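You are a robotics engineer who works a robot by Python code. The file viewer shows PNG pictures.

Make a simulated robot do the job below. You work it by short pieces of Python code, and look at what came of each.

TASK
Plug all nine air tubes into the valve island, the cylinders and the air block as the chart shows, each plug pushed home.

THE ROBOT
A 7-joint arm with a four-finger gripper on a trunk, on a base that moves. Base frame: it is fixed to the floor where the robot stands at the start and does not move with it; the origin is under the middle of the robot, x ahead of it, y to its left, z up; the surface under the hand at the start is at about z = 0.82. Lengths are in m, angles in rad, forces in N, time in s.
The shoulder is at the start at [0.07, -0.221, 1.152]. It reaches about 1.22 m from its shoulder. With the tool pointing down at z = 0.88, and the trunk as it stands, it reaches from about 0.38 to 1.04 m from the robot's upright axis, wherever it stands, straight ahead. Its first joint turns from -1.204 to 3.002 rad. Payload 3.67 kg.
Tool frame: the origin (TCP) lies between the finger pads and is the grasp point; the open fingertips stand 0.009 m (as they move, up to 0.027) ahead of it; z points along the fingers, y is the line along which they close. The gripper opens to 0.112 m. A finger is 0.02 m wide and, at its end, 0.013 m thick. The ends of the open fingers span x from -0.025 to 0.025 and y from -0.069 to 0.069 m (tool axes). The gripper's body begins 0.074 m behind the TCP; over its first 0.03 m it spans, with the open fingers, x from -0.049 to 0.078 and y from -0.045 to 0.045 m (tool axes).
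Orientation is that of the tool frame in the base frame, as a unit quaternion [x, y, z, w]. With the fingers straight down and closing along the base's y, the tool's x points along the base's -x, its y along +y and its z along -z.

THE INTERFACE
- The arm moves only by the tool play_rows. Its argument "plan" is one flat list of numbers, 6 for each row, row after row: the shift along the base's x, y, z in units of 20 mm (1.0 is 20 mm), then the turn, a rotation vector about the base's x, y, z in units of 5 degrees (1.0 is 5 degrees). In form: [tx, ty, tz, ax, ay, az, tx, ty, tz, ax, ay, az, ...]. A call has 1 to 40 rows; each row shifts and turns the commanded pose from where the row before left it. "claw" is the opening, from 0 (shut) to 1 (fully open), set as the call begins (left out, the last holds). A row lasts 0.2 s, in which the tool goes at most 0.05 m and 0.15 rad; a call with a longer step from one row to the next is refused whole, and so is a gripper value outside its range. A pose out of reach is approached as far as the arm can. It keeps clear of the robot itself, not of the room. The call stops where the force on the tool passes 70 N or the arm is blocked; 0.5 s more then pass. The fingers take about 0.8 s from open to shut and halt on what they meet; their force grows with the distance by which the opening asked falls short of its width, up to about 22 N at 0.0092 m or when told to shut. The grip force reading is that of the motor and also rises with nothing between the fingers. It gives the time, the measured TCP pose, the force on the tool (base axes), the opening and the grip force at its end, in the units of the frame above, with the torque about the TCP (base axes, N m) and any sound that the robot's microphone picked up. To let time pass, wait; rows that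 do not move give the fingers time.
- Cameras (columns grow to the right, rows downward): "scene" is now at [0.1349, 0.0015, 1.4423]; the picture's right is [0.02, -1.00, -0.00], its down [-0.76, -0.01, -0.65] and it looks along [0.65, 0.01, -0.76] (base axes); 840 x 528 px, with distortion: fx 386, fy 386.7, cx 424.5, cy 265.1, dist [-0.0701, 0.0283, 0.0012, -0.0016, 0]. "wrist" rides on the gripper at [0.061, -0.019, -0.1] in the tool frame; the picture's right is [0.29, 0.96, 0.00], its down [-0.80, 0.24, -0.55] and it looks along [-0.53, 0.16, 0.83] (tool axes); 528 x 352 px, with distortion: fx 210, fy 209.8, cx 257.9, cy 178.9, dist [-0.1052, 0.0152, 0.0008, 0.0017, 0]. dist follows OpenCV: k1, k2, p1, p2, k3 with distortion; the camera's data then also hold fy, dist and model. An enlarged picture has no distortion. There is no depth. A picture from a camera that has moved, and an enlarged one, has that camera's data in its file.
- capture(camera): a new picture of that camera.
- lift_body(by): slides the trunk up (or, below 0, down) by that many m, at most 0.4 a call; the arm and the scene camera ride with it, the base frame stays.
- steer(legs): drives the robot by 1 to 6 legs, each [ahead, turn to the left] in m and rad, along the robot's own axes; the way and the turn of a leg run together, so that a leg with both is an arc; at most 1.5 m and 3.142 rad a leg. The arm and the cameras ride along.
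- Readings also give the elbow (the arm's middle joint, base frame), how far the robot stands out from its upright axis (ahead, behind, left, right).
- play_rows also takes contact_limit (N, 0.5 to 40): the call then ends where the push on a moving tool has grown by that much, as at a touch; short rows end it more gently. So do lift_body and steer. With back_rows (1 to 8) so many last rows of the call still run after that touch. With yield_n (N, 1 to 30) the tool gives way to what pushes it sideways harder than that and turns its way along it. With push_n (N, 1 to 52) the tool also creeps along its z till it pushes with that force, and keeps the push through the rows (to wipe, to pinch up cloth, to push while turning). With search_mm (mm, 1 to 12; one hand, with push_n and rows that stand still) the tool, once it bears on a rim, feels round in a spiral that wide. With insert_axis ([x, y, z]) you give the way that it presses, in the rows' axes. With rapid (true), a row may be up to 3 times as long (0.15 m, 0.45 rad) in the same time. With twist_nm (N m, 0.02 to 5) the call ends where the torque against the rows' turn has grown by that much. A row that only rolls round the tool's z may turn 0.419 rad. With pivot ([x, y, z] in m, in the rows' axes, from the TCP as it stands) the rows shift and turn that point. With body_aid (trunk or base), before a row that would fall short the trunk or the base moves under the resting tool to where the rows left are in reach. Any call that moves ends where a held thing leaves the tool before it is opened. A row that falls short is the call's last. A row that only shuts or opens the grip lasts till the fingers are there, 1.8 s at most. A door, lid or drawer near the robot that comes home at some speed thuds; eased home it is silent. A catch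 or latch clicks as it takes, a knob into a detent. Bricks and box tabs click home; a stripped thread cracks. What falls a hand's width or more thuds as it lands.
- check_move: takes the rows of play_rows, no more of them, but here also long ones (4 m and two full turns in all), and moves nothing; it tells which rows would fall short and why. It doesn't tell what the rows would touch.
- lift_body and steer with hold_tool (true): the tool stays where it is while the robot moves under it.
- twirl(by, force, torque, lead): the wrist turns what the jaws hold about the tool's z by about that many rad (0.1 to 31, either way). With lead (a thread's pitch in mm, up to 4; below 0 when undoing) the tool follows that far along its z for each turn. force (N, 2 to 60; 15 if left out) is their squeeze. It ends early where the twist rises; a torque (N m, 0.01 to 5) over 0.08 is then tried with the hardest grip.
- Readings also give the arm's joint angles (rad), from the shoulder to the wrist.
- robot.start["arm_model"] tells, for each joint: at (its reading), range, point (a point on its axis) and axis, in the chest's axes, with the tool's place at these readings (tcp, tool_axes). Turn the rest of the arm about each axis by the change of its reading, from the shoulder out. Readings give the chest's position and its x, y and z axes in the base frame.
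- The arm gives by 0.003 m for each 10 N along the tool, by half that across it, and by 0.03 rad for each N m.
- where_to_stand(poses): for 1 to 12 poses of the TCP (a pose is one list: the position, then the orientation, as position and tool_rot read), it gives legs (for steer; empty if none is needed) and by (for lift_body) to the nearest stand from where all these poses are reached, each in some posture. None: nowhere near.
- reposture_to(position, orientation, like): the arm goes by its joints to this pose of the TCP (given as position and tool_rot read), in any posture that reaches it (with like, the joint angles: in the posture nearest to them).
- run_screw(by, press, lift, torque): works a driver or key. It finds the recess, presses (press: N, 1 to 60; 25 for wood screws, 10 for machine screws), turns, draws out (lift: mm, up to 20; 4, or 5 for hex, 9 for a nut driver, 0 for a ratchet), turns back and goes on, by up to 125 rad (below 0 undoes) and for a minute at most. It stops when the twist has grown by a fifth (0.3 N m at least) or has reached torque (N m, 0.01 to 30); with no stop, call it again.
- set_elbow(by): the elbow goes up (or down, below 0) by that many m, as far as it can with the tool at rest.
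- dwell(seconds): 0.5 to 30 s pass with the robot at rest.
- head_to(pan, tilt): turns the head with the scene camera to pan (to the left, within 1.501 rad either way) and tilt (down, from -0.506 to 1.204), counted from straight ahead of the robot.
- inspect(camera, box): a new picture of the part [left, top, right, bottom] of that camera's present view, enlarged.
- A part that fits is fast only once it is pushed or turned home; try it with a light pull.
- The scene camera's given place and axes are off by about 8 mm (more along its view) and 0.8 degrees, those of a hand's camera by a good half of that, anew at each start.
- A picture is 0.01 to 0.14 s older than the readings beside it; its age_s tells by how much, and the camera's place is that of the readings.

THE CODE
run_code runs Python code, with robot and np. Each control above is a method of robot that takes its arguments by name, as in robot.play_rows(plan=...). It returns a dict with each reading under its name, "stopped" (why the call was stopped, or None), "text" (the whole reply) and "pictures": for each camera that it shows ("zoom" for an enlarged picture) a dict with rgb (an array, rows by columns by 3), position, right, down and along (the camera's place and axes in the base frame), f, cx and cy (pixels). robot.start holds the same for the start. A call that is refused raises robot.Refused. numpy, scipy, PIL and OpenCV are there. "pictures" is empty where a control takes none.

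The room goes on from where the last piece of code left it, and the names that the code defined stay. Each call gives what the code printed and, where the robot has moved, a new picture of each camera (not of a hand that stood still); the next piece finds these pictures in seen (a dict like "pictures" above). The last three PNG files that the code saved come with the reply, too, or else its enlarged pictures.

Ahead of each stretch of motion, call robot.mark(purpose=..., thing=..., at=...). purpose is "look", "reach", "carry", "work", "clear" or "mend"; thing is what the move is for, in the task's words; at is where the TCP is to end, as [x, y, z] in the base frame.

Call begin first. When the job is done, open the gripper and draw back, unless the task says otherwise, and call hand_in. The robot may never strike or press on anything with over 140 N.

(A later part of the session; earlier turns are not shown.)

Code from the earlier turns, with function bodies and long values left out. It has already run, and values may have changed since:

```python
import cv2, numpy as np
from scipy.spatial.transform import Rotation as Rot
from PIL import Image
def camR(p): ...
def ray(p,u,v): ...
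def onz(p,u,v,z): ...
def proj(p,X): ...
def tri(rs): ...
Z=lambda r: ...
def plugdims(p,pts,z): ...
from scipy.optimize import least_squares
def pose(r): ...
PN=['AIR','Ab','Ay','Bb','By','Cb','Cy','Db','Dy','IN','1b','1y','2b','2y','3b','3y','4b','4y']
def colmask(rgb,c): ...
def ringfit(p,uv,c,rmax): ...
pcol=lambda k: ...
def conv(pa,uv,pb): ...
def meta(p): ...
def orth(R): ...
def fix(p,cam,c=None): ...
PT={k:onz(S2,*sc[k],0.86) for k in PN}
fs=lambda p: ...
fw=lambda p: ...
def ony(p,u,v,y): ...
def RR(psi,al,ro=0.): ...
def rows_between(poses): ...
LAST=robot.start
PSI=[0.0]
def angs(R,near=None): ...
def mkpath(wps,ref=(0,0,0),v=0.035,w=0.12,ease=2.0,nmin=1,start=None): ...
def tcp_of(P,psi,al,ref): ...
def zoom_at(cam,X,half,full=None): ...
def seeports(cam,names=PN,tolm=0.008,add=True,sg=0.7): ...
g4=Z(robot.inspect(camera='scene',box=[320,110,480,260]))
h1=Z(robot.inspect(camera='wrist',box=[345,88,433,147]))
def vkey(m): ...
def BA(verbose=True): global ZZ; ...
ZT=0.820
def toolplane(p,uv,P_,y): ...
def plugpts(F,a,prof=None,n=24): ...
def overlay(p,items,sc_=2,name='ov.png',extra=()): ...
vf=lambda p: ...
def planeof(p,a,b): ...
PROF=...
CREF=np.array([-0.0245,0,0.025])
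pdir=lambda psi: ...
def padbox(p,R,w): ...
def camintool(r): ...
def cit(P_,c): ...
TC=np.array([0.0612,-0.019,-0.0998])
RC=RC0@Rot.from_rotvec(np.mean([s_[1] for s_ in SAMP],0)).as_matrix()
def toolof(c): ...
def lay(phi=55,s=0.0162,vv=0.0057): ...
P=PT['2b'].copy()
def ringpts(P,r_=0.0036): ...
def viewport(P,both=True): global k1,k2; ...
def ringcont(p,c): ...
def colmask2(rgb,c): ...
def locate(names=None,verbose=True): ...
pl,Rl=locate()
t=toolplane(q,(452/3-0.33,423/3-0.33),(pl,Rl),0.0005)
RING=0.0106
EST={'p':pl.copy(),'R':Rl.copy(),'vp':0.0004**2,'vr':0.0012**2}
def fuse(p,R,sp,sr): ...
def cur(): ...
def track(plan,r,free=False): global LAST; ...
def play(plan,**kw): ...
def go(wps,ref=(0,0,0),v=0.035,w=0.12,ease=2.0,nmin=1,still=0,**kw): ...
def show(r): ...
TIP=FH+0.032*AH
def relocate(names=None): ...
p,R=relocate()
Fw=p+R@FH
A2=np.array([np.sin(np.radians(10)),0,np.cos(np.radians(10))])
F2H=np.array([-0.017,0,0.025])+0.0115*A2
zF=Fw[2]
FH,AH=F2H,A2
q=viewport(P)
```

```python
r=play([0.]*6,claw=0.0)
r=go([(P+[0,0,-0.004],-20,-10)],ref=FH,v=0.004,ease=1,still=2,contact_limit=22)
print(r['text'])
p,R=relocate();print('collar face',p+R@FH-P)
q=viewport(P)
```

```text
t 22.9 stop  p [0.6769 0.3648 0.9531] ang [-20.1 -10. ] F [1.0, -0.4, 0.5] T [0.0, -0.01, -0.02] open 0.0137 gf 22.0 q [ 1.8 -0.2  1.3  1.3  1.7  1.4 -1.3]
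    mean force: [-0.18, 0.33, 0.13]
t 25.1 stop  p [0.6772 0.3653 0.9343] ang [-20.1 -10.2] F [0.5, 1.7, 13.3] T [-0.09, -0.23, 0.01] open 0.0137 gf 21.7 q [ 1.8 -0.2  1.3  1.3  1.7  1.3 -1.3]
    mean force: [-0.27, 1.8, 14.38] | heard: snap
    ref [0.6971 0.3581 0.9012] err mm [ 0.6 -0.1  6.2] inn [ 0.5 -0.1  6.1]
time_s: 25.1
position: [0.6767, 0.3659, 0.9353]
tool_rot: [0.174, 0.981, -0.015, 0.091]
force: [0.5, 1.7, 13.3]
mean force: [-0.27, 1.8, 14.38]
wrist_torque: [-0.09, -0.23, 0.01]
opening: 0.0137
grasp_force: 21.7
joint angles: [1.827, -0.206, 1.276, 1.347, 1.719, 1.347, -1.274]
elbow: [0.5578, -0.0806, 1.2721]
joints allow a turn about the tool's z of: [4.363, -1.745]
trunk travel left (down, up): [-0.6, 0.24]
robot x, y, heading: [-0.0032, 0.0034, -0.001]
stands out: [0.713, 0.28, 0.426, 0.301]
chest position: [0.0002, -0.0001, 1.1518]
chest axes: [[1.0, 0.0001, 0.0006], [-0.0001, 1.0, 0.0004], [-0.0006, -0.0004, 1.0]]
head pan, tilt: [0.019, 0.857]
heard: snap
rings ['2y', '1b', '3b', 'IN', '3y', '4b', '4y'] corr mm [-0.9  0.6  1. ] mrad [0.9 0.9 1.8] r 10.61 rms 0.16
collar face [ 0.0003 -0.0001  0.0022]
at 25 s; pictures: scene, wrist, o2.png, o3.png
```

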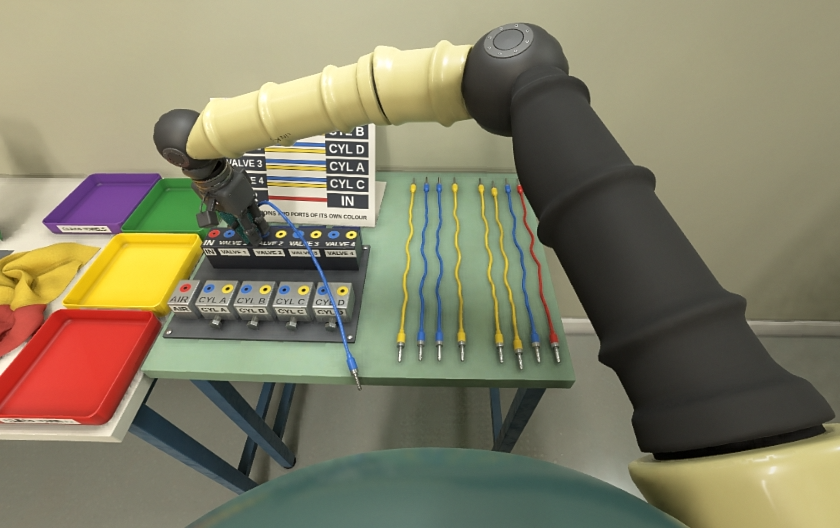

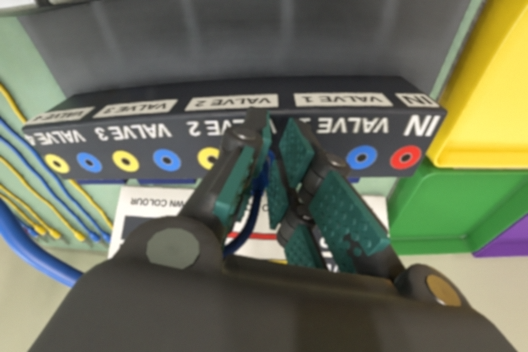

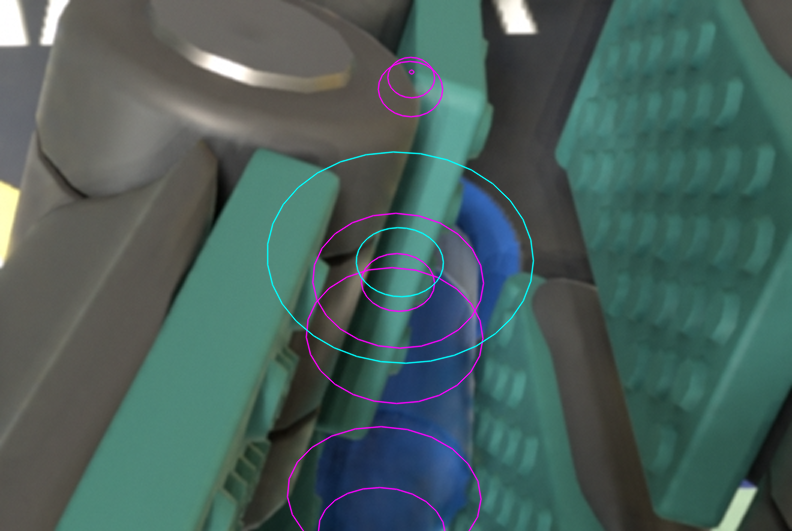

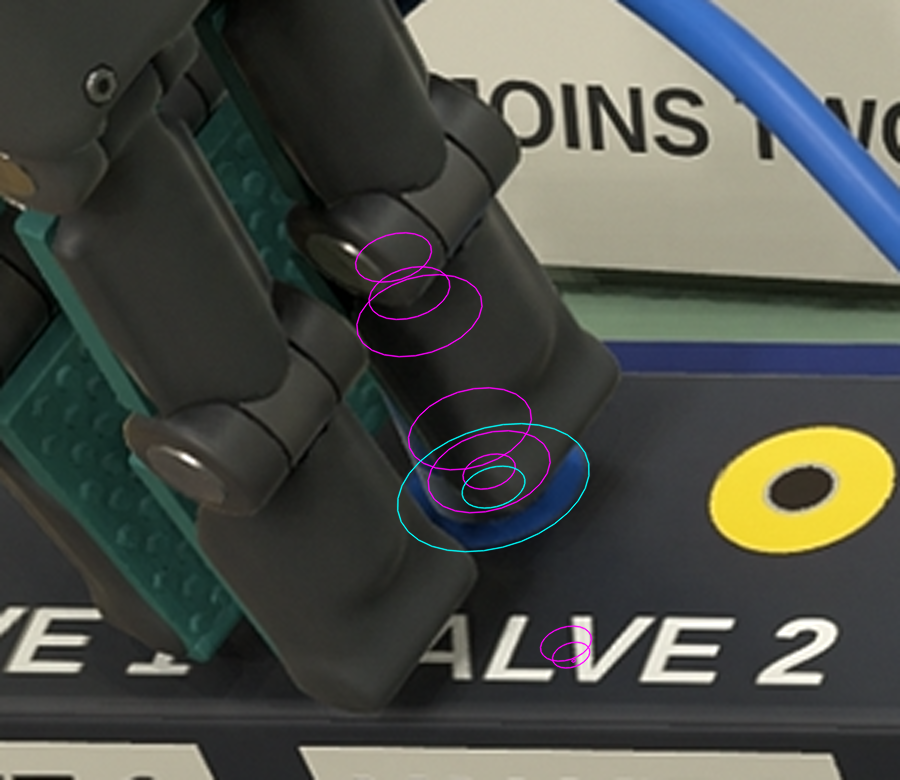

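```python
r=play([0,0,0.0039/0.02,0,0,0]*2+[0.]*12)
p,R=cur();print('collar face',p+R@FH-P)
k2=zoom_at('s',np.array([0.43,0.135,0.827]),70)
```

```text
t 26.4 stop  p [0.6771 0.3657 0.9345] ang [-20.1 -10.3] F [4.0, 0.3, -0.2] T [0.08, -0.12, 0.03] open 0.0137 gf 21.7 q [ 1.8 -0.2  1.3  1.3  1.7  1.4 -1.3]
    mean force: [0.72, 0.03, -0.12]
collar face [0.0006 0.0003 0.0024]
at 27 s; pictures: scene, wrist, 122_zoom.png
```

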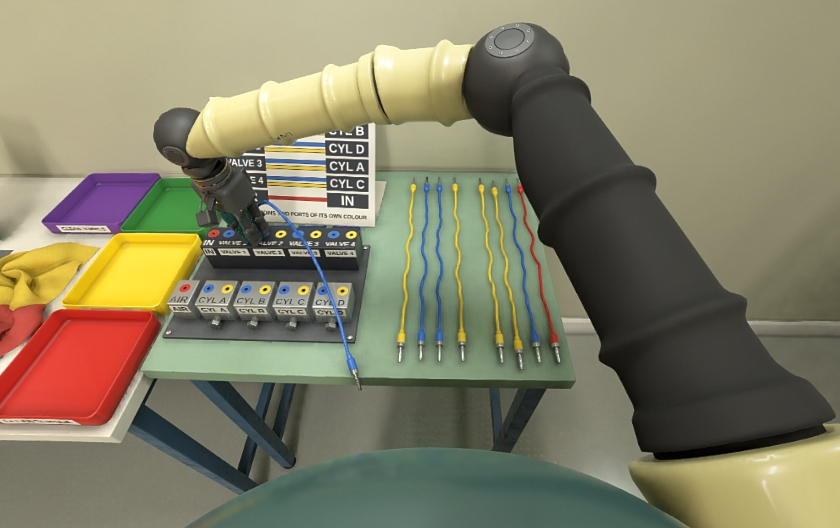

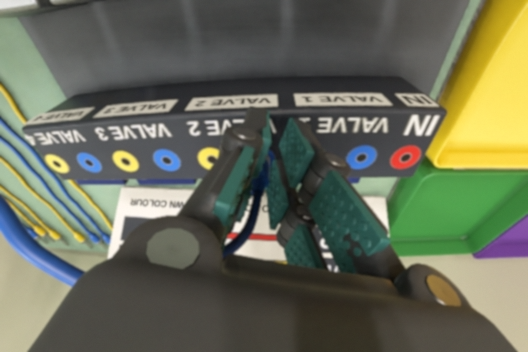

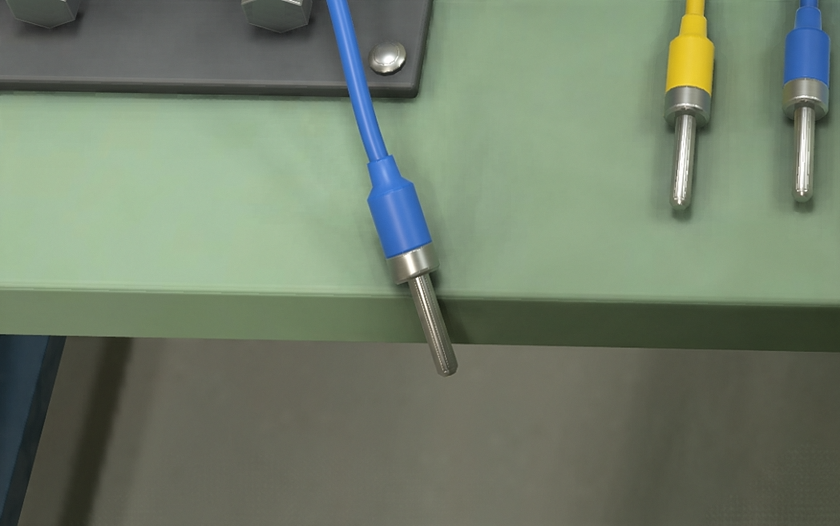

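```python
r=play([0,0,0.0016/0.02,0,0,0]+[0.]*12)
p,R=cur();print('collar face',p+R@FH-P)
from scipy.optimize import minimize
def softmask(rgb,c):
    f=cv2.GaussianBlur(rgb.astype(np.float32),(0,0),0.7)+8;R_,G_,B_=f[...,0],f[...,1],f[...,2];S=R_+G_+B_
    if c=='b': v=((B_-np.maximum(R_,G_))/S-0.055)/0.05
    elif c=='y': v=((np.minimum(R_,G_*1.2)-B_)/S-0.17)/0.08
    elif c=='r': v=((R_-np.maximum(G_,B_))/S-0.16)/0.12
    else: v=((G_-(R_+B_)/2)/S-0.035)/0.02
    return np.clip(v+0.5,0,1)
def hullfill(im,q,val):
    h=cv2.convexHull(np.round(q*16).astype(np.int32));cv2.fillConvexPoly(im,h,val,cv2.LINE_AA,4)
def render(p,F,a,shape):
    C=[proj(p,c) for c in plugpts(F,a,PROF+[(0.036,0.003),(0.075,0.022)],16)]
    mc=np.zeros(shape,np.uint8);mm=np.zeros(shape,np.uint8);ig=np.zeros(shape,np.uint8)
    front=(p['position']-F)@a>0
    hullfill(mm,np.concatenate(C[0:4]),255);hullfill(mm,np.concatenate(C[4:6]),255)
    for i in(5,6,7): hullfill(mc,np.concatenate(C[i:i+2]),255)
    if front: hullfill(mc,np.concatenate(C[4:6]),0)
    return mc/255.,mm/255.*(1-mc/255.)
def avec(hd,pt): return np.array([np.cos(np.radians(hd))*np.cos(np.radians(pt)),np.sin(np.radians(hd))*np.cos(np.radians(pt)),-np.sin(np.radians(pt))])
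def crop(p,X,hm):
    d=(X-p['position'])@p['along'];h=int(hm*p['f']/d);u,v=proj(p,X)[0];H,W=p['rgb'].shape[:2]
    x0,x1,y0,y1=max(0,int(u-h)),min(W,int(u+h)),max(0,int(v-h)),min(H,int(v+h));q=dict(p,rgb=p['rgb'][y0:y1,x0:x1],cx=p['cx']-x0,cy=p['cy']-y0)
    k=min(1,3300*d/p['f'])
    if k<1:
        q['rgb']=cv2.resize(q['rgb'],None,fx=k,fy=k,interpolation=cv2.INTER_AREA);q['f']*=k;q['cx']=(q['cx']+.5)*k-.5;q['cy']=(q['cy']+.5)*k-.5
    return q
def fitplug(views,c,F,hd,pt=0.,zs=0.0005,ps=6.,floor=None,name='o1.png',pin=True):
    """views: calibrated zooms. Fits collar-face centre, heading and pitch (pin down positive)."""
    floor=ZT if floor is None else floor
    vs=[crop(v,F,0.05) for v in views];obs=[(softmask(v['rgb'],c),softmask(v['rgb'],'g')) for v in vs]
    def un(x): a=avec(x[3],x[4]);return x[:3]/1000+0.012*a,a
    def cost(x):
        F_,a=un(x);e=0
        for v,(oc,og) in zip(vs,obs):
            mc,mm=render(v,F_,a,oc.shape);k=(((F_-v['position'])@v['along'])/v['f']*1000)**2
            e+=k*(mc*(1-2*oc)).sum()+k*(mm*oc).sum()
            if pin: e+=k*0.5*(mm*(2*og-1)).sum()
        low=min(F_[2]-0.007*np.hypot(*a[:2]),F_[2]-0.025*a[2]-0.007*np.hypot(*a[:2]))
        return e+((low-floor)/zs)**2+(x[4]/ps)**2
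    x=np.r_[(F-0.012*avec(hd,pt))*1000,hd,pt]
    for st in(1.,0.4):
        s=minimize(cost,x,method='Nelder-Mead',options=dict(initial_simplex=x+np.r_[np.zeros((1,5)),np.diag([3,3,1,8,4])*st],xatol=0.05,fatol=0.05,maxfev=500));x=s.x
    F_,a=un(x);print('plug F',F_,'heading',round(x[3],1),'pitch',round(x[4],1),'cost',round(s.fun))
    ims=[]
    for v in vs:
        overlay(v,[(F_,a)],sc_=420/v['rgb'].shape[0],name=name);ims.append(np.array(Image.open(name))[:415])
    Image.fromarray(np.concatenate(ims,1)).save(name)
    return F_,x[3],x[4]
def guess(v,tip,rear,z=0.827):
    a,b=onz(v,*tip,z),onz(v,*rear,z);d=a-b;print('len',np.linalg.norm(d));return b+d/np.linalg.norm(d)*0.034,np.degrees(np.arctan2(d[1],d[0]))
VS=fs(k2);Fg,hd=guess(VS,(446,374),(380,160));Fn,hd,pt=fitplug([VS],'b',Fg,hd,ps=30,pin=False)
g4f=fs(g4);P2=toolof(h1)
for uv in((507,222),(540,252),(598,200),(578,176)): print(toolplane(g4f,uv,P2,-0.018))
```

```text
t 27.2 stop  p [0.6771 0.3659 0.9353] ang [-20.1 -10.2] F [3.7, 0.8, -2.2] T [0.09, -0.01, 0.06] open 0.0137 gf 21.2 q [ 1.8 -0.2  1.3  1.3  1.7  1.4 -1.3]
    mean force: [3.22, 0.03, -3.08]
collar face [0.0005 0.0005 0.0032]
len 0.07348925802629541
plug F [0.4284 0.1374 0.8258] heading -154.9 pitch 31.9 cost -345
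[-0.0268 -0.018  -0.092 ]
[-0.0482 -0.018  -0.0908]
[-0.056  -0.018  -0.1392]
[-0.0422 -0.018  -0.1424]
at 27 s; pictures: scene, wrist, o1.png
```

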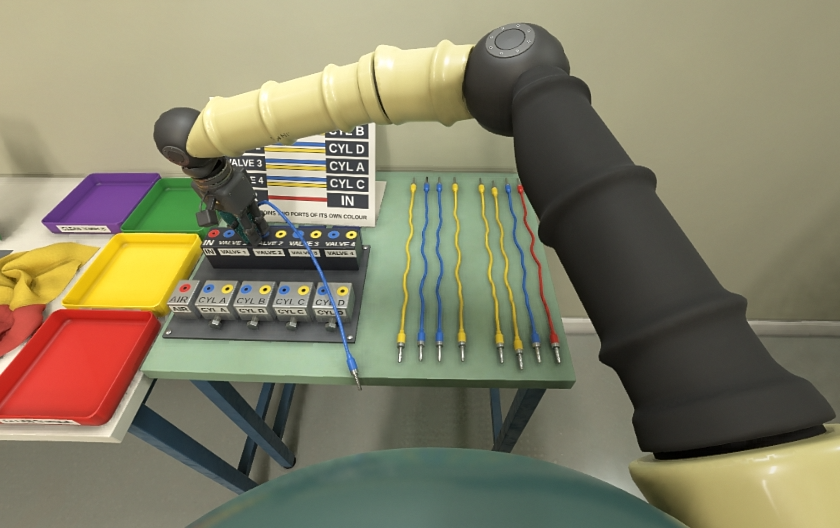

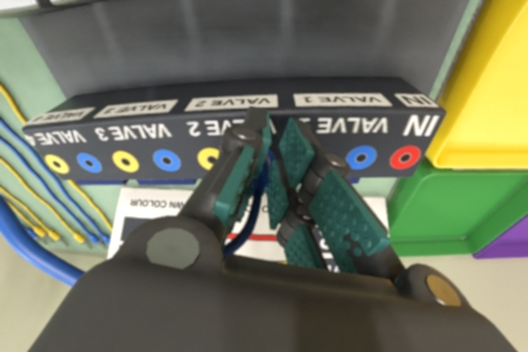

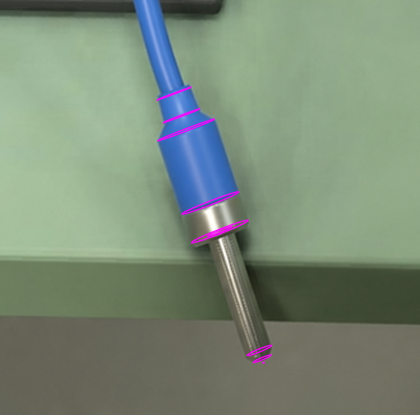

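```python
def boxpts(x0,x1,y0,y1,z0,z1,st=0.006):
    g=[np.linspace(a,b,max(2,int(np.ceil((b-a)/st))+1)) for a,b in((x0,x1),(y0,y1),(z0,z1))];X=np.stack(np.meshgrid(*g,indexing='ij'),-1)
    m=np.ones(X.shape[:3],bool);m[1:-1,1:-1,1:-1]=False;return X[m]
def handpts(w=0.025):
    h=w/2;L={}
    L['finger']=np.concatenate([boxpts(xa,xb,*sorted((s_*h,s_*(h+.013))),-.02,.0258,.004) for s_ in(-1,1) for xa,xb in((-.0245,-.0055),(.0055,.0245))])
    L['link']=np.concatenate([boxpts(-.026,.026,*sorted((s_*h,s_*(h+.021))),-.038,-.018) for s_ in(-1,1)]+[boxpts(-.025,.025,-.036,.036,-.075,-.038)])
    L['body']=np.concatenate([boxpts(-.03,.03,-.043,.043,-.14,-.074),boxpts(-.05,-.03,-.022,.022,-.14,-.09)])
    L['cam']=boxpts(.047,.08,-.038,0,-.13,-.092)
    t=np.linspace(0,2*np.pi,24);L['wrist']=np.concatenate([np.c_[r_*np.cos(t),r_*np.sin(t),0*t+z] for r_,z in((.042,-.145),(.042,-.16),(.042,-.175),(.05,-.2),(.055,-.222),(.05,-.25),(.03,-.27))])
    return L
BOX={'valve':([.657,.156,.82],[.734,.480,.899]),'cyl':([.529,.157,.82],[.586,.500,.879]),'nuts':([.497,.175,.82],[.529,.43,.862]),'plate':([.484,.145,.82],[.737,.515,.826])}
PLUGGED=['2b']
def sdbox(X,lo,hi):
    q=np.maximum(np.array(lo)-X,X-np.array(hi));return np.linalg.norm(np.maximum(q,0),axis=1)+np.minimum(q.max(1),0)
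def clear(poses,w=0.025,skip=(),thr=0.012,table=False):
    H=handpts(w);best={}
    for i,(p,R) in enumerate(poses):
        for hn,Q in H.items():
            X=p+Q@R.T;D={k:sdbox(X,*b).min() for k,b in BOX.items()}
            if table or hn!='finger': D['table']=sdbox(X,[.42,-.25,.79],[1.03,.55,ZT]).min()
            Y=(X-[.80,.143,.822])@np.array([[.755,0,-.655],[0,1,0],[.655,0,.755]]);D['chart']=sdbox(Y,[0,0,-.004],[.32,.40,.002]).min()
            D['wall']=1.04-X[:,0].max()
            for k in PLUGGED:
                if k in skip: continue
                e=X-PT[k];D[k]=np.hypot(np.maximum(np.hypot(e[:,0],e[:,1])-.007,0),np.maximum(e[:,2]-.036,0)).min()
            for k,d_ in D.items():
                if d_<best.get((hn,k),(thr,))[0]: best[(hn,k)]=(round(float(d_),4),i)
    return best
robot.mark(purpose='clear',thing='blue tube plug in valve 2',at=[0.60,0.34,1.04])
p,R=cur();u=pdir(-20)
r=go([(p+0.004*u+[0,0,0.006],-20,-10),(p+0.03*u+[0,0,0.045],-18,-8),(np.array([0.585,0.33,1.045]),0,8)],claw=0.22)
k2=zoom_at('s',np.array([0.43,0.135,0.827]),70);k3=zoom_at('s',PT['2b']+[0,-0.03,0.02],80)
Fn,hd,pt=fitplug([fs(k2)],'b',Fn,hd,pt,ps=40,pin=False)
Image.fromarray(k3['rgb']).save('o2.png')
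```

```text
t 30.1 stop  p [0.5846 0.3306 1.0456] ang [0.2 8. ] F [0.8, -0.1, 0.1] T [0.0, 0.02, 0.01] open 0.0242 gf 0.0 q [ 1.8 -0.1  1.5  1.5  2.   1.5 -1.6]
    ref [0.5846 0.3306 1.0456] err mm [-0.4  0.6  0.6] inn [-0.7  0.9  0.9]
plug F [0.428  0.1378 0.8257] heading -153.4 pitch 33.8 cost -350
at 30 s; pictures: scene, wrist, o1.png, o2.png
```

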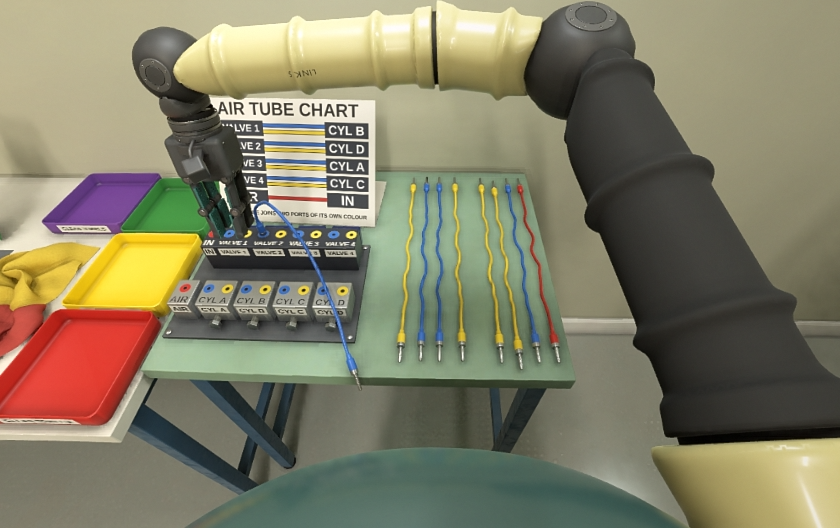

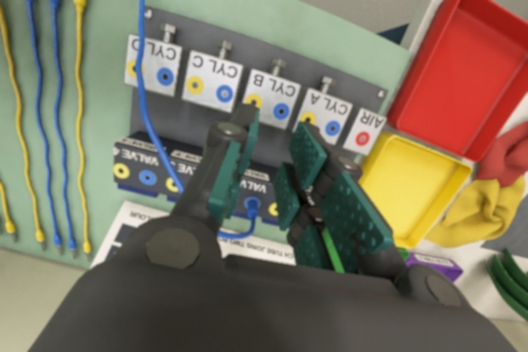

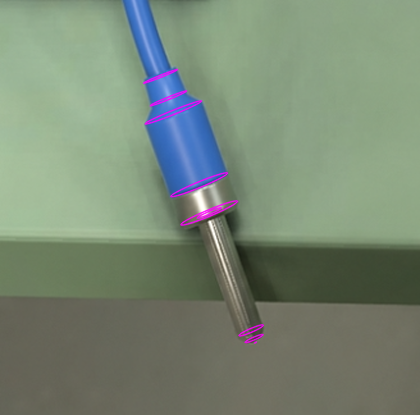

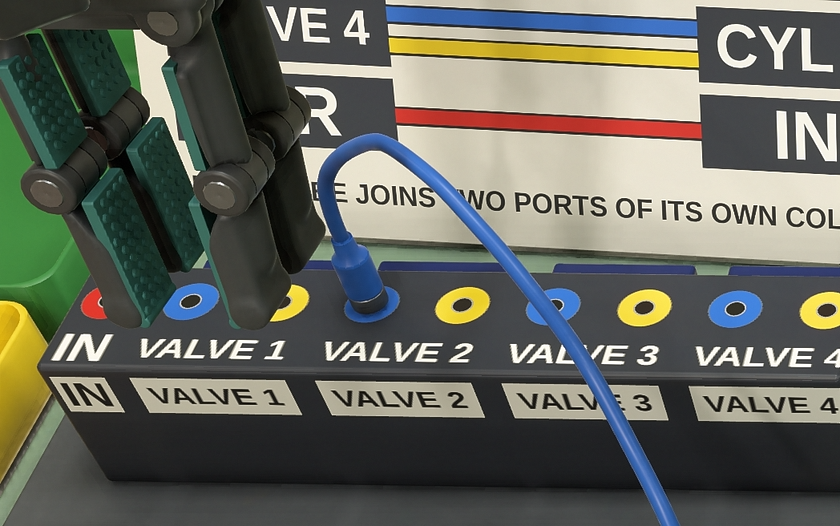

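```python
def pickC(F,hd,pt,sC,vv):
    a=avec(hd,pt);v=avec(hd,pt-90);return F-sC*a-vv*v,v
psi=hd+180;phi=40
Ct,vv_=pickC(Fn,hd,pt,0.019,0.008)
wps=[(np.array([0.50,0.21,0.96]),psi-6,28),(Ct+0.012*vv_+[0,0,0.02],psi,phi)]
print(Ct,clear(mkpath(wps+[(Ct,psi,phi)],CREF)[0],thr=0.03))
print(robot.check_move(plan=rows_between(mkpath(wps+[(Ct,psi,phi)],CREF)[0]))['text'])
robot.mark(purpose='reach',thing='second plug of first blue tube',at=tcp_of(Ct,psi,phi,CREF))
r=go(wps,ref=CREF)
def wz(X,half=60):
    """wrist zoom, placed by the tracked hand pose"""
    z=zoom_at('w',X,half);p,R=cur();z=dict(z,position=p+R@TC);z['right'],z['down'],z['along']=(R@RC).T;return fw(z)
k1=wz(Fn);k2=fs(zoom_at('s',Fn,70))
Fn,hd,pt=fitplug([k2,k1],'b',Fn,hd,pt,ps=40,zs=0.002,pin=False)
```

```text
[0.4462 0.1469 0.8296] {('finger', 'plate'): (0.0276, 12), ('link', 'cyl'): (0.0281, 12), ('link', 'nuts'): (0.0233, 12), ('body', 'cyl'): (0.0223, 12)}
every row is in reach
t 32.7 stop  p [0.4365 0.1421 0.8943] ang [26.6 39.8] F [0.1, -0.2, 0.2] T [0.0, 0.01, 0.01] open 0.0242 gf 0.0 q [ 1.6  0.2  1.4  1.9  2.2  1.7 -1.9]
    ref [0.4391 0.1433 0.8594] err mm [-1.1 -0.6 -0.1] inn [-1.9 -0.9 -0.2]
plug F [0.428  0.1379 0.825 ] heading -153.7 pitch 32.2 cost -718
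at 33 s; pictures: scene, wrist, o1.png
```

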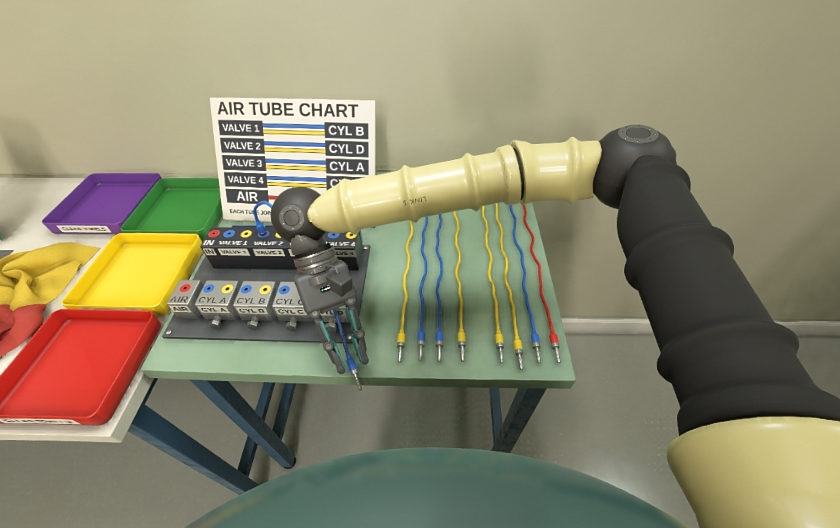

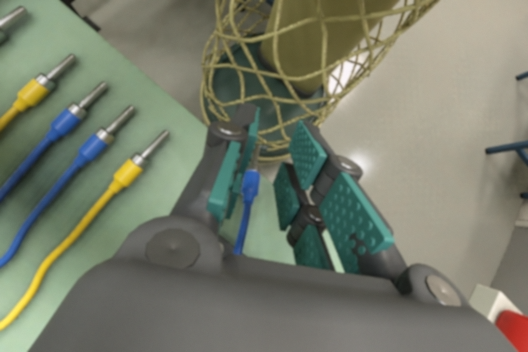

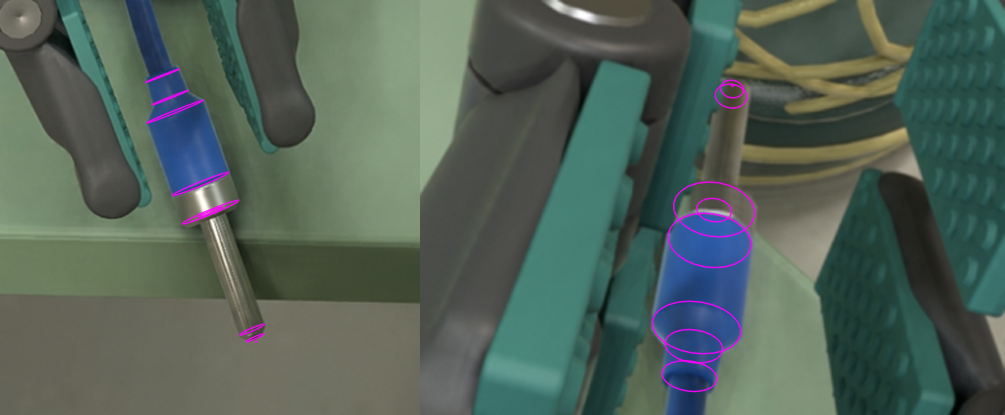

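```python
psi=hd+180
Ct,vv_=pickC(Fn,hd,pt,0.019,0.008)
r=go([(Ct,psi,phi)],ref=CREF,v=0.012,ease=1)
k1=wz(Fn);k2=fs(zoom_at('s',Fn,70))
Fn,hd,pt=fitplug([k2,k1],'b',Fn,hd,pt,ps=40,zs=0.002,pin=False)
p,R=cur();FH=R.T@(Fn-p);AH=R.T@avec(hd,pt);print(FH,AH);FH[1]=0.0003;AH[1]=0;AH/=np.linalg.norm(AH)
r=play([0.]*6,claw=0.0)
def alins(): return -np.degrees(np.arctan2(AH[0],AH[2]))
if 0.012<r['opening']<0.015:
    P=PT['Db'].copy();TIP=FH+0.032*AH;p,R=cur();T0=p+R@TIP;al=alins()
    robot.mark(purpose='carry',thing='blue tube plug to cylinder D blue port',at=tcp_of(P+[0,0,0.007],-20,al,TIP))
    wps=[(T0+[0.008,0.004,0.035],psi,33),(np.array([0.49,0.175,0.91]),0,0),(P+[-0.01,-0.003,0.024],-18,al+2),(P+[0,0,0.007],-20,al)]
    print(al,clear(mkpath(wps,TIP)[0],0.014))
    r=go(wps,ref=TIP)
    p,R=relocate();q=viewport(P)
```

```text
t 34.0 stop  p [0.4438 0.1457 0.8637] ang [26.2 40. ] F [-0.4, -0.1, -0.4] T [-0.01, 0.01, 0.0] open 0.0242 gf 0.0 q [ 1.5  0.2  1.4  1.8  2.1  1.6 -1.9]
    ref [0.4462 0.1469 0.8288] err mm [-0.  -0.   0.5] inn [-0.1 -0.   1. ]
plug F [0.4284 0.1384 0.8251] heading -155.5 pitch 33.4 cost -699
[-0.0117  0.0003  0.0406] [0.2856 0.0247 0.958 ]
t 34.8 stop  p [0.4439 0.1457 0.8638] ang [26.2 40. ] F [0.1, -0.2, 0.7] T [0.0, 0.01, 0.01] open 0.0138 gf 21.8 q [ 1.5  0.2  1.4  1.8  2.1  1.6 -1.9]
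    mean force: [0.09, -0.01, 0.11]
-16.60076450088743 {}
t 38.2 stop  p [0.5449 0.2177 0.9529] ang [-19.7 -16.4] F [-0.2, 0.3, -0.1] T [0.03, 0.03, 0.02] open 0.0138 gf 21.6 q [ 1.9  0.1  1.3  2.   1.6  1.4 -0.9]
    ref [0.5661 0.2102 0.8853] err mm [-0.3  0.1 -0.6] inn [-0.   0.2 -0.7]
rings ['Cy', 'Dy', 'Cb', 'By', 'Bb', 'Ay', '4b', 'Ab', '1y', '1b'] corr mm [ 0.3 -0.4 -0.3] mrad [ 0.1 -4.1  0.3] r 10.54 rms 0.21
at 38 s; pictures: scene, wrist, o1.png, o2.png, o3.png
```

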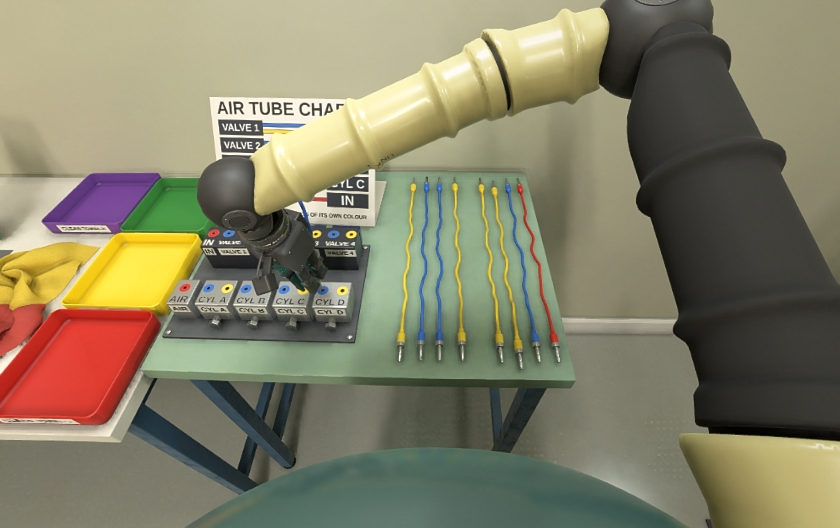

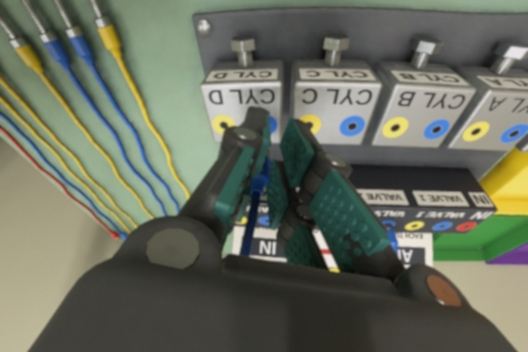

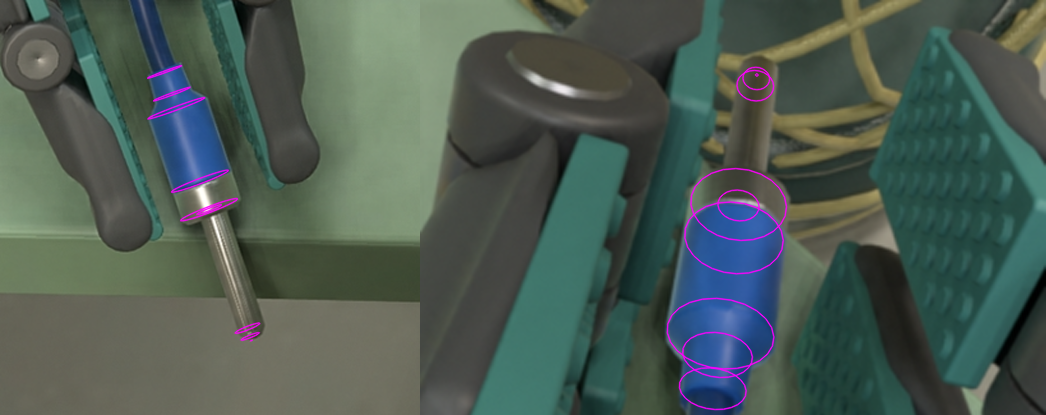

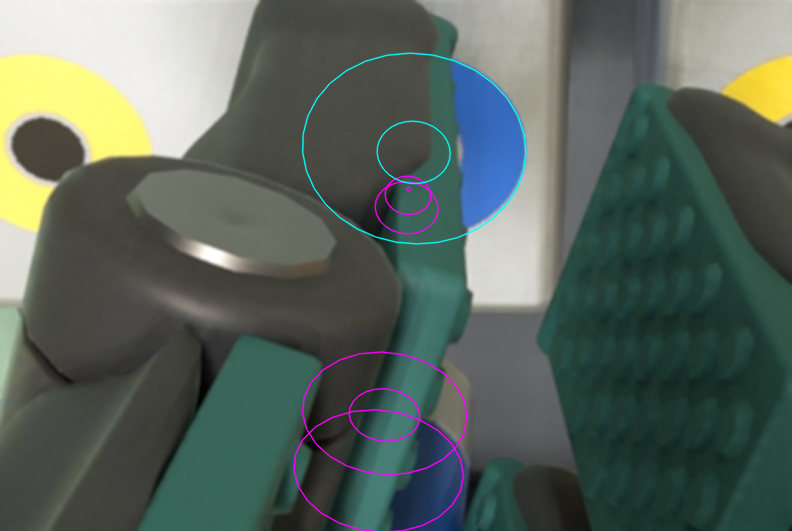

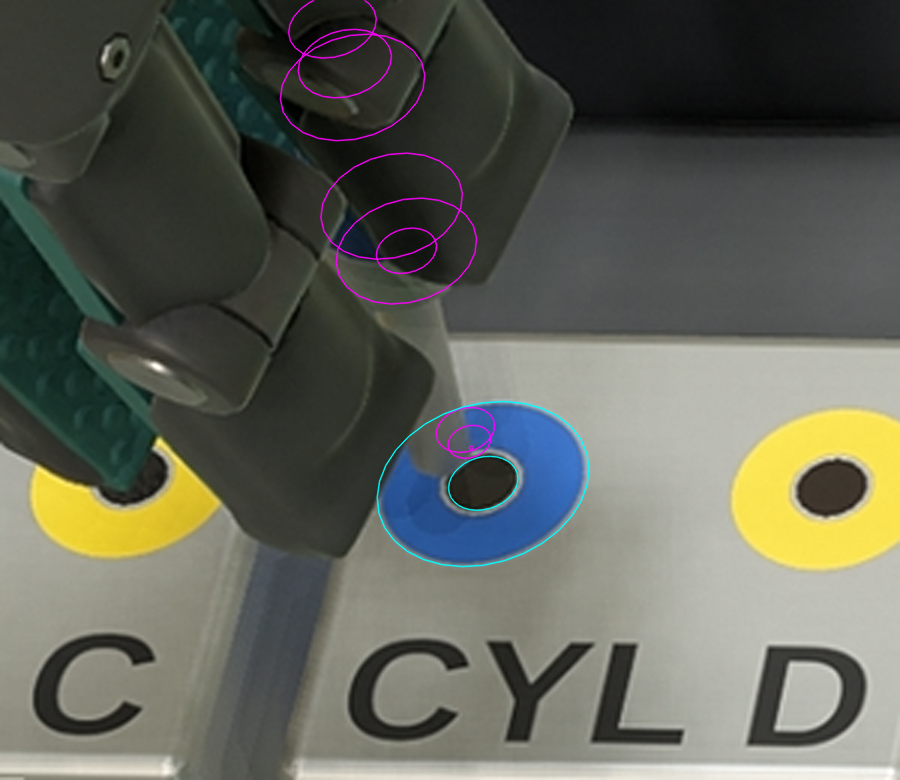

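```python
def settip(u,v,sc_=3,y=0.0004):
    global FH,AH,TIP
    p,R=cur();t=toolplane(q,((u+.5)/sc_-.5,(v+.5)/sc_-.5),(p,R),y);g=FH-0.019*AH;g[1]=y
    a=t-g;print('grip-to-tip',np.linalg.norm(a),'moved',np.round((t-(FH+0.029*AH))*1000,1));AH=a/np.linalg.norm(a);FH=t-0.029*AH;TIP=FH+0.032*AH
    far=np.array([0.0245,0,0.0265])
    print('FH',FH,'alpha',round(alins(),1),'pin depth free mm',round(1000*(TIP-far)@AH,1),'tip-port',np.round((p+R@TIP-P)*1000,1))
def tipview(sc_=6,name='o3.png'):
    p,R=cur();X=p+R@(FH+0.022*AH);z=crop2(fs(zoom_at('s',X,70)),X,0.022)
    im=z['rgb'].astype(float);lo,hi=np.percentile(im,1),np.percentile(im,99);z['rgb']=np.clip(((im-lo)/(hi-lo)).clip(0,1)**0.8*255,0,255).astype(np.uint8)
    im=cv2.resize(z['rgb'],None,fx=sc_,fy=sc_,interpolation=cv2.INTER_CUBIC)
    c=(proj(z,p+R@(FH+0.029*AH))[0]+.5)*sc_-.5;cv2.drawMarker(im,tuple(int(x) for x in np.round(c)),(255,0,255),cv2.MARKER_CROSS,10,1);print('pred',np.round(c),'radius px',round(0.003*z['f']/((X-z['position'])@z['along'])*sc_,1))
    Image.fromarray(im).save(name);return z
def crop2(p,X,hm):
    d=(X-p['position'])@p['along'];h=int(hm*p['f']/d);u,v=proj(p,X)[0];H,W=p['rgb'].shape[:2]
    x0,x1,y0,y1=max(0,int(u-h)),min(W,int(u+h)),max(0,int(v-h)),min(H,int(v+h));return dict(p,rgb=p['rgb'][y0:y1,x0:x1],cx=p['cx']-x0,cy=p['cy']-y0)
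q=tipview(4)
```

```text
pred [300. 341.] radius px 38.6
at 38 s; pictures: o3.png
```

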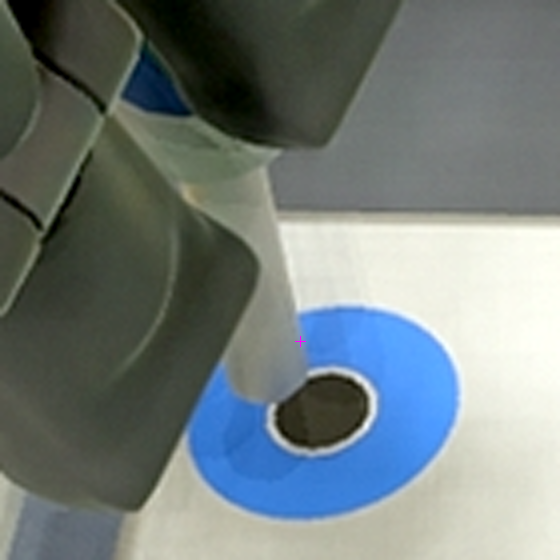

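```python
settip(267,363,4)
```

```text
grip-to-tip 0.04631175883602423 moved [ 3.3  0.1 -2.9]
FH [-0.0108  0.0004  0.0385] alpha -21.6 pin depth free mm 30.1 tip-port [-4.2  1.5  8.2]
at 38 s; pictures: none, as the robot has not moved
```

```python
def fitdepth(k,z0,name='o2.png'):
    P=PT[k];v=crop(wz(P+[0,0,z0+0.005],50),P+[0,0,z0+0.005],0.035);oc=softmask(v['rgb'],pcol(k));f=cv2.GaussianBlur(v['rgb'].astype(np.float32),(0,0),1)
    S=f.sum(2)+24;fing=((f[...,1]-f[...,0])/S>0.08)&((f[...,1]-f[...,2])/S>-0.02)
    res=[]
    for z in np.arange(-0.002,0.032,0.0005):
        mc,mm=render(v,P+[0,0,z],np.array([0,0,-1.]),oc.shape);mc2,_=render(v,P+[0,0,z-0.0],np.array([0,0,-1.]),oc.shape) if 0 else (mc,0)
        col=np.zeros(oc.shape,np.uint8);C=[proj(v,c) for c in plugpts(P+[0,0,z],(0,0,-1.),[(0,.007),(.007,.007),(.012,.007)],16)]
        hullfill(col,np.concatenate(C[:2]),255);bar=np.zeros(oc.shape,np.uint8);hullfill(bar,np.concatenate(C[1:]),255)
        band=(col>128)&(bar<128)&~fing;nxt=np.zeros(oc.shape,np.uint8);hullfill(nxt,proj(v,plugpts(P+[0,0,z],(0,0,-1.),[(.014,.007)],16)[0]),255);b2=(bar>128)&(nxt<128)&~fing
        res.append((oc[band].mean()-oc[b2].mean() if band.sum()>30 and b2.sum()>30 else 1,z))
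    c,z=min(res);print('plug collar above port mm',round(z*1000,1),'score',round(float(c),2),'expected',round(z0*1000,1))
    overlay(v,[(P+[0,0,z],(0,0,-1.))],sc_=380/v['rgb'].shape[0],name=name);return z,c
def enter(k,psi,lim=6,dmax=0.018):
    P=PT[k];al=alins();free=(TIP-np.array([0.0245,0,0.0265]))@AH;dep=min(free-0.003,dmax)
    robot.mark(purpose='work',thing=THING(k),at=tcp_of(P,psi,-10,F2H))
    r=go([(P+[0,0,0.003],psi,al),(P+[0,0,-dep],psi,al)],ref=TIP,v=0.005,ease=1,contact_limit=lim)
    p,R=relocate();e=p+R@TIP-P;print('tip vs port',np.round(e*1000,1));return -e[2]
def pivot(k,psi):
    global FH,AH
    P=PT[k];p,R=cur();zF=(p+R@FH)[2]-0.001
    r=go([(np.r_[P[:2],zF+0.017],psi,-10)],ref=F2H-0.017*A2,w=0.11,ease=1,claw=0.155)
    FH,AH=F2H.copy(),A2.copy();return fitdepth(k,zF-P[2])
def THING(k):
    c={'b':'blue','y':'yellow','r':'red'}[pcol(k)]
    w='air block port' if k=='AIR' else 'valve island IN port' if k=='IN' else ('valve %s %s port'%(k[0],c) if k[0] in '1234' else 'cylinder %s %s port'%(k[0],c))
    return '%s tube plug into %s'%(c,w)
d=enter('Db',-20)
if d>0.007: zc_,sc_=pivot('Db',-20)
q=viewport(P,False)
```

```text
t 40.0 stop  p [0.5437 0.2178 0.9251] ang [-20.1 -21.5] F [-1.5, -1.9, 2.9] T [-0.11, 0.01, -0.01] open 0.0138 gf 21.8 q [ 1.9  0.   1.3  2.   1.5  1.4 -0.8]
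    ref [0.5665 0.2098 0.8613] err mm [-0.  -0.3  0.5] inn [ 0.4 -0.5  1.8]
rings ['Dy', 'Cb', 'By', 'Bb', 'Ay', '4b'] corr mm [0.3 1.1 0.9] mrad [ 0.4 -2.1  1. ] r 10.5 rms 0.19
tip vs port [  0.1   0.  -16.5]
t 41.0 stop  p [0.5468 0.2172 0.9265] ang [-20.1 -10.1] F [-0.2, -0.2, 0.4] T [-0.02, -0.01, -0.03] open 0.0176 gf 0.1 q [ 1.8  0.1  1.3  1.9  1.6  1.4 -1. ]
    ref [0.5667 0.21   0.9104] err mm [ 0.2 -0.1  0.1] inn [ 0.6 -0.3  0. ]
plug collar above port mm 14.5 score -0.85 expected 14.5
at 41 s; pictures: scene, wrist, o2.png, o3.png
```

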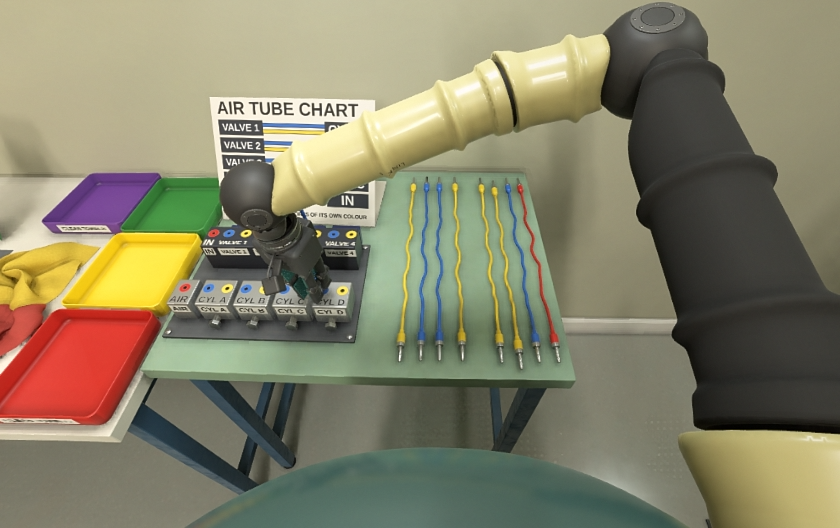

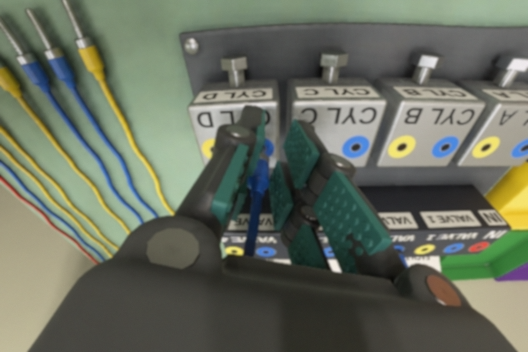

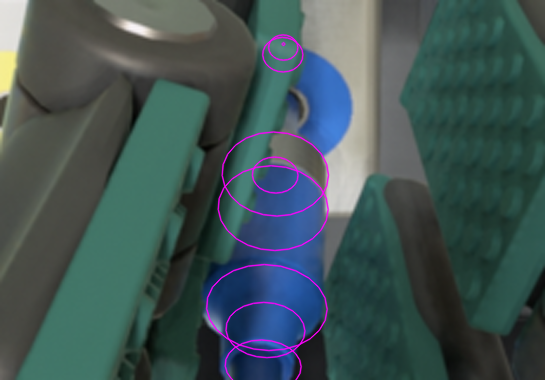

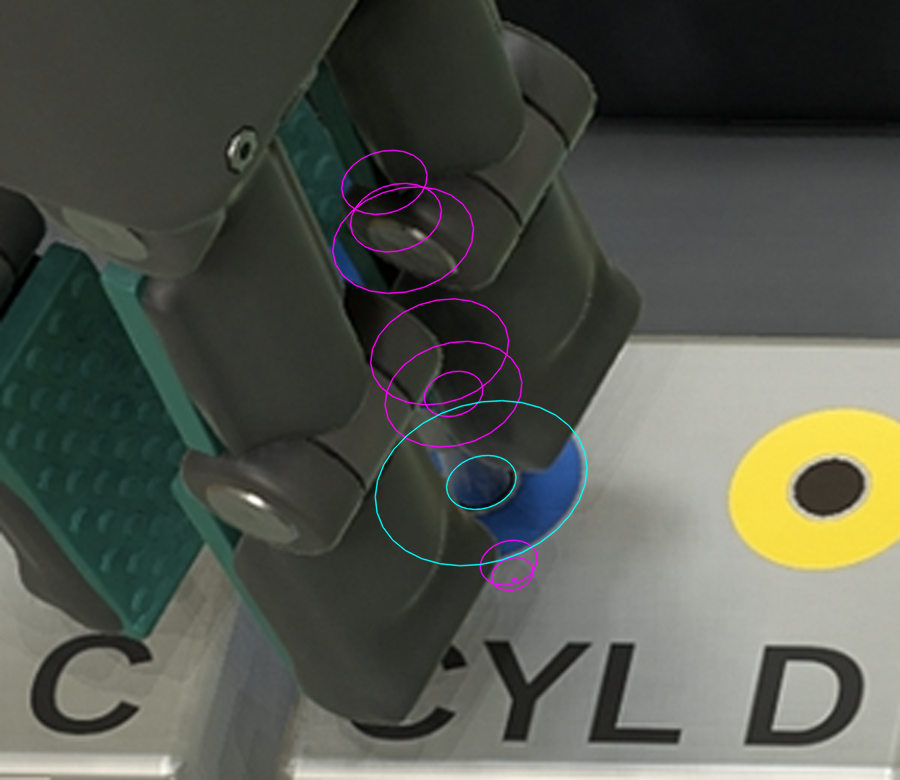

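```python
def press(k,psi,zc=None,over=0.0062):
    """close, push home, light pull. True if it snapped and held."""
    global FH
    P=PT[k];p,R=cur()
    if zc is not None: FH=R.T@(np.r_[(p+R@FH)[:2],P[2]+zc]-p)
    r=play([0.]*6,claw=0.0)
    r=go([(P+[0,0,-over],psi,-10)],ref=FH,v=0.005,ease=1,still=2,contact_limit=24)
    snap='snap' in r['text'];p,R=cur();h0=(p+R@FH-P)[2];fz=r['mean force'][2] if 'mean force' in r else r['force'][2]
    if not snap: print('NO SNAP; collar',h0);return False
    up=max(fz,0)*0.00052+0.0019
    r=play([0,0,up/2/0.02,0,0,0]*2+[0.]*12);p,R=cur();h1_=(p+R@FH-P)[2];f2=r['mean force'][2]
    print('push N',fz,'pull N',f2,'collar mm',round(h0*1000,1),round(h1_*1000,1))
    if f2>-1.5:
        r=play([0,0,0.0015/0.02,0,0,0]+[0.]*12);f2=r['mean force'][2];p,R=cur();h1_=(p+R@FH-P)[2];print('pull N',f2,round(h1_*1000,1))
    ok=f2<-1.5 and h1_-h0<0.0035
    if ok and k not in PLUGGED: PLUGGED.append(k)
    return ok
ok=press('Db',-20,zc_)
if ok:
    robot.mark(purpose='clear',thing='blue tube plug in cylinder D',at=[0.50,0.14,1.01])
    p,R=cur();u=pdir(-20)
    r=go([(p+0.004*u+[0,0,0.006],-20,-10),(p+0.035*u+[0,0,0.04],-22,-8),(np.array([0.50,0.13,1.01]),-50,0)],claw=0.22)
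    k3=Z(robot.inspect(camera='scene',box=[160,140,440,360]))
```

```text
t 41.6 stop  p [0.547  0.2171 0.9265] ang [-20.2 -10.2] F [0.0, -0.3, 0.0] T [-0.01, -0.01, 0.0] open 0.0138 gf 22.1 q [ 1.8  0.1  1.3  1.9  1.6  1.4 -1. ]
    mean force: [-0.27, 0.01, -0.03]
t 43.4 stop  p [0.5478 0.2169 0.9118] ang [-20.2 -10.7] F [2.5, -0.3, 17.0] T [-0.12, -0.34, 0.03] open 0.0138 gf 22.0 q [ 1.8  0.1  1.3  1.9  1.6  1.4 -0.9]
    mean force: [2.77, 0.21, 17.25] | heard: snap
    ref [0.568  0.2097 0.8788] err mm [ 1.6 -0.4  6.1] inn [ 1.1 -0.4  5.9]
t 44.3 stop  p [0.5479 0.2172 0.9125] ang [-20.2  -9.9] F [1.7, 1.6, -1.5] T [0.12, 0.05, 0.03] open 0.0138 gf 21.8 q [ 1.8  0.1  1.3  1.9  1.6  1.4 -1. ]
    mean force: [2.13, 0.9, -1.54]
push N 17.25 pull N -1.54 collar mm -0.1 0.3
t 46.3 stop  p [0.4983 0.131  1.0127] ang [-49.6  -0. ] F [0.3, 0.0, -0.4] T [0.04, -0.02, -0.04] open 0.0242 gf 0.1 q [ 1.9  0.3  1.4  2.1  1.8  1.4 -0.5]
    ref [0.4983 0.131  1.0127] err mm [-1.7  1.   2.7] inn [-1.7  1.   2.7]
at 46 s; pictures: scene, wrist, 192_zoom.png
```

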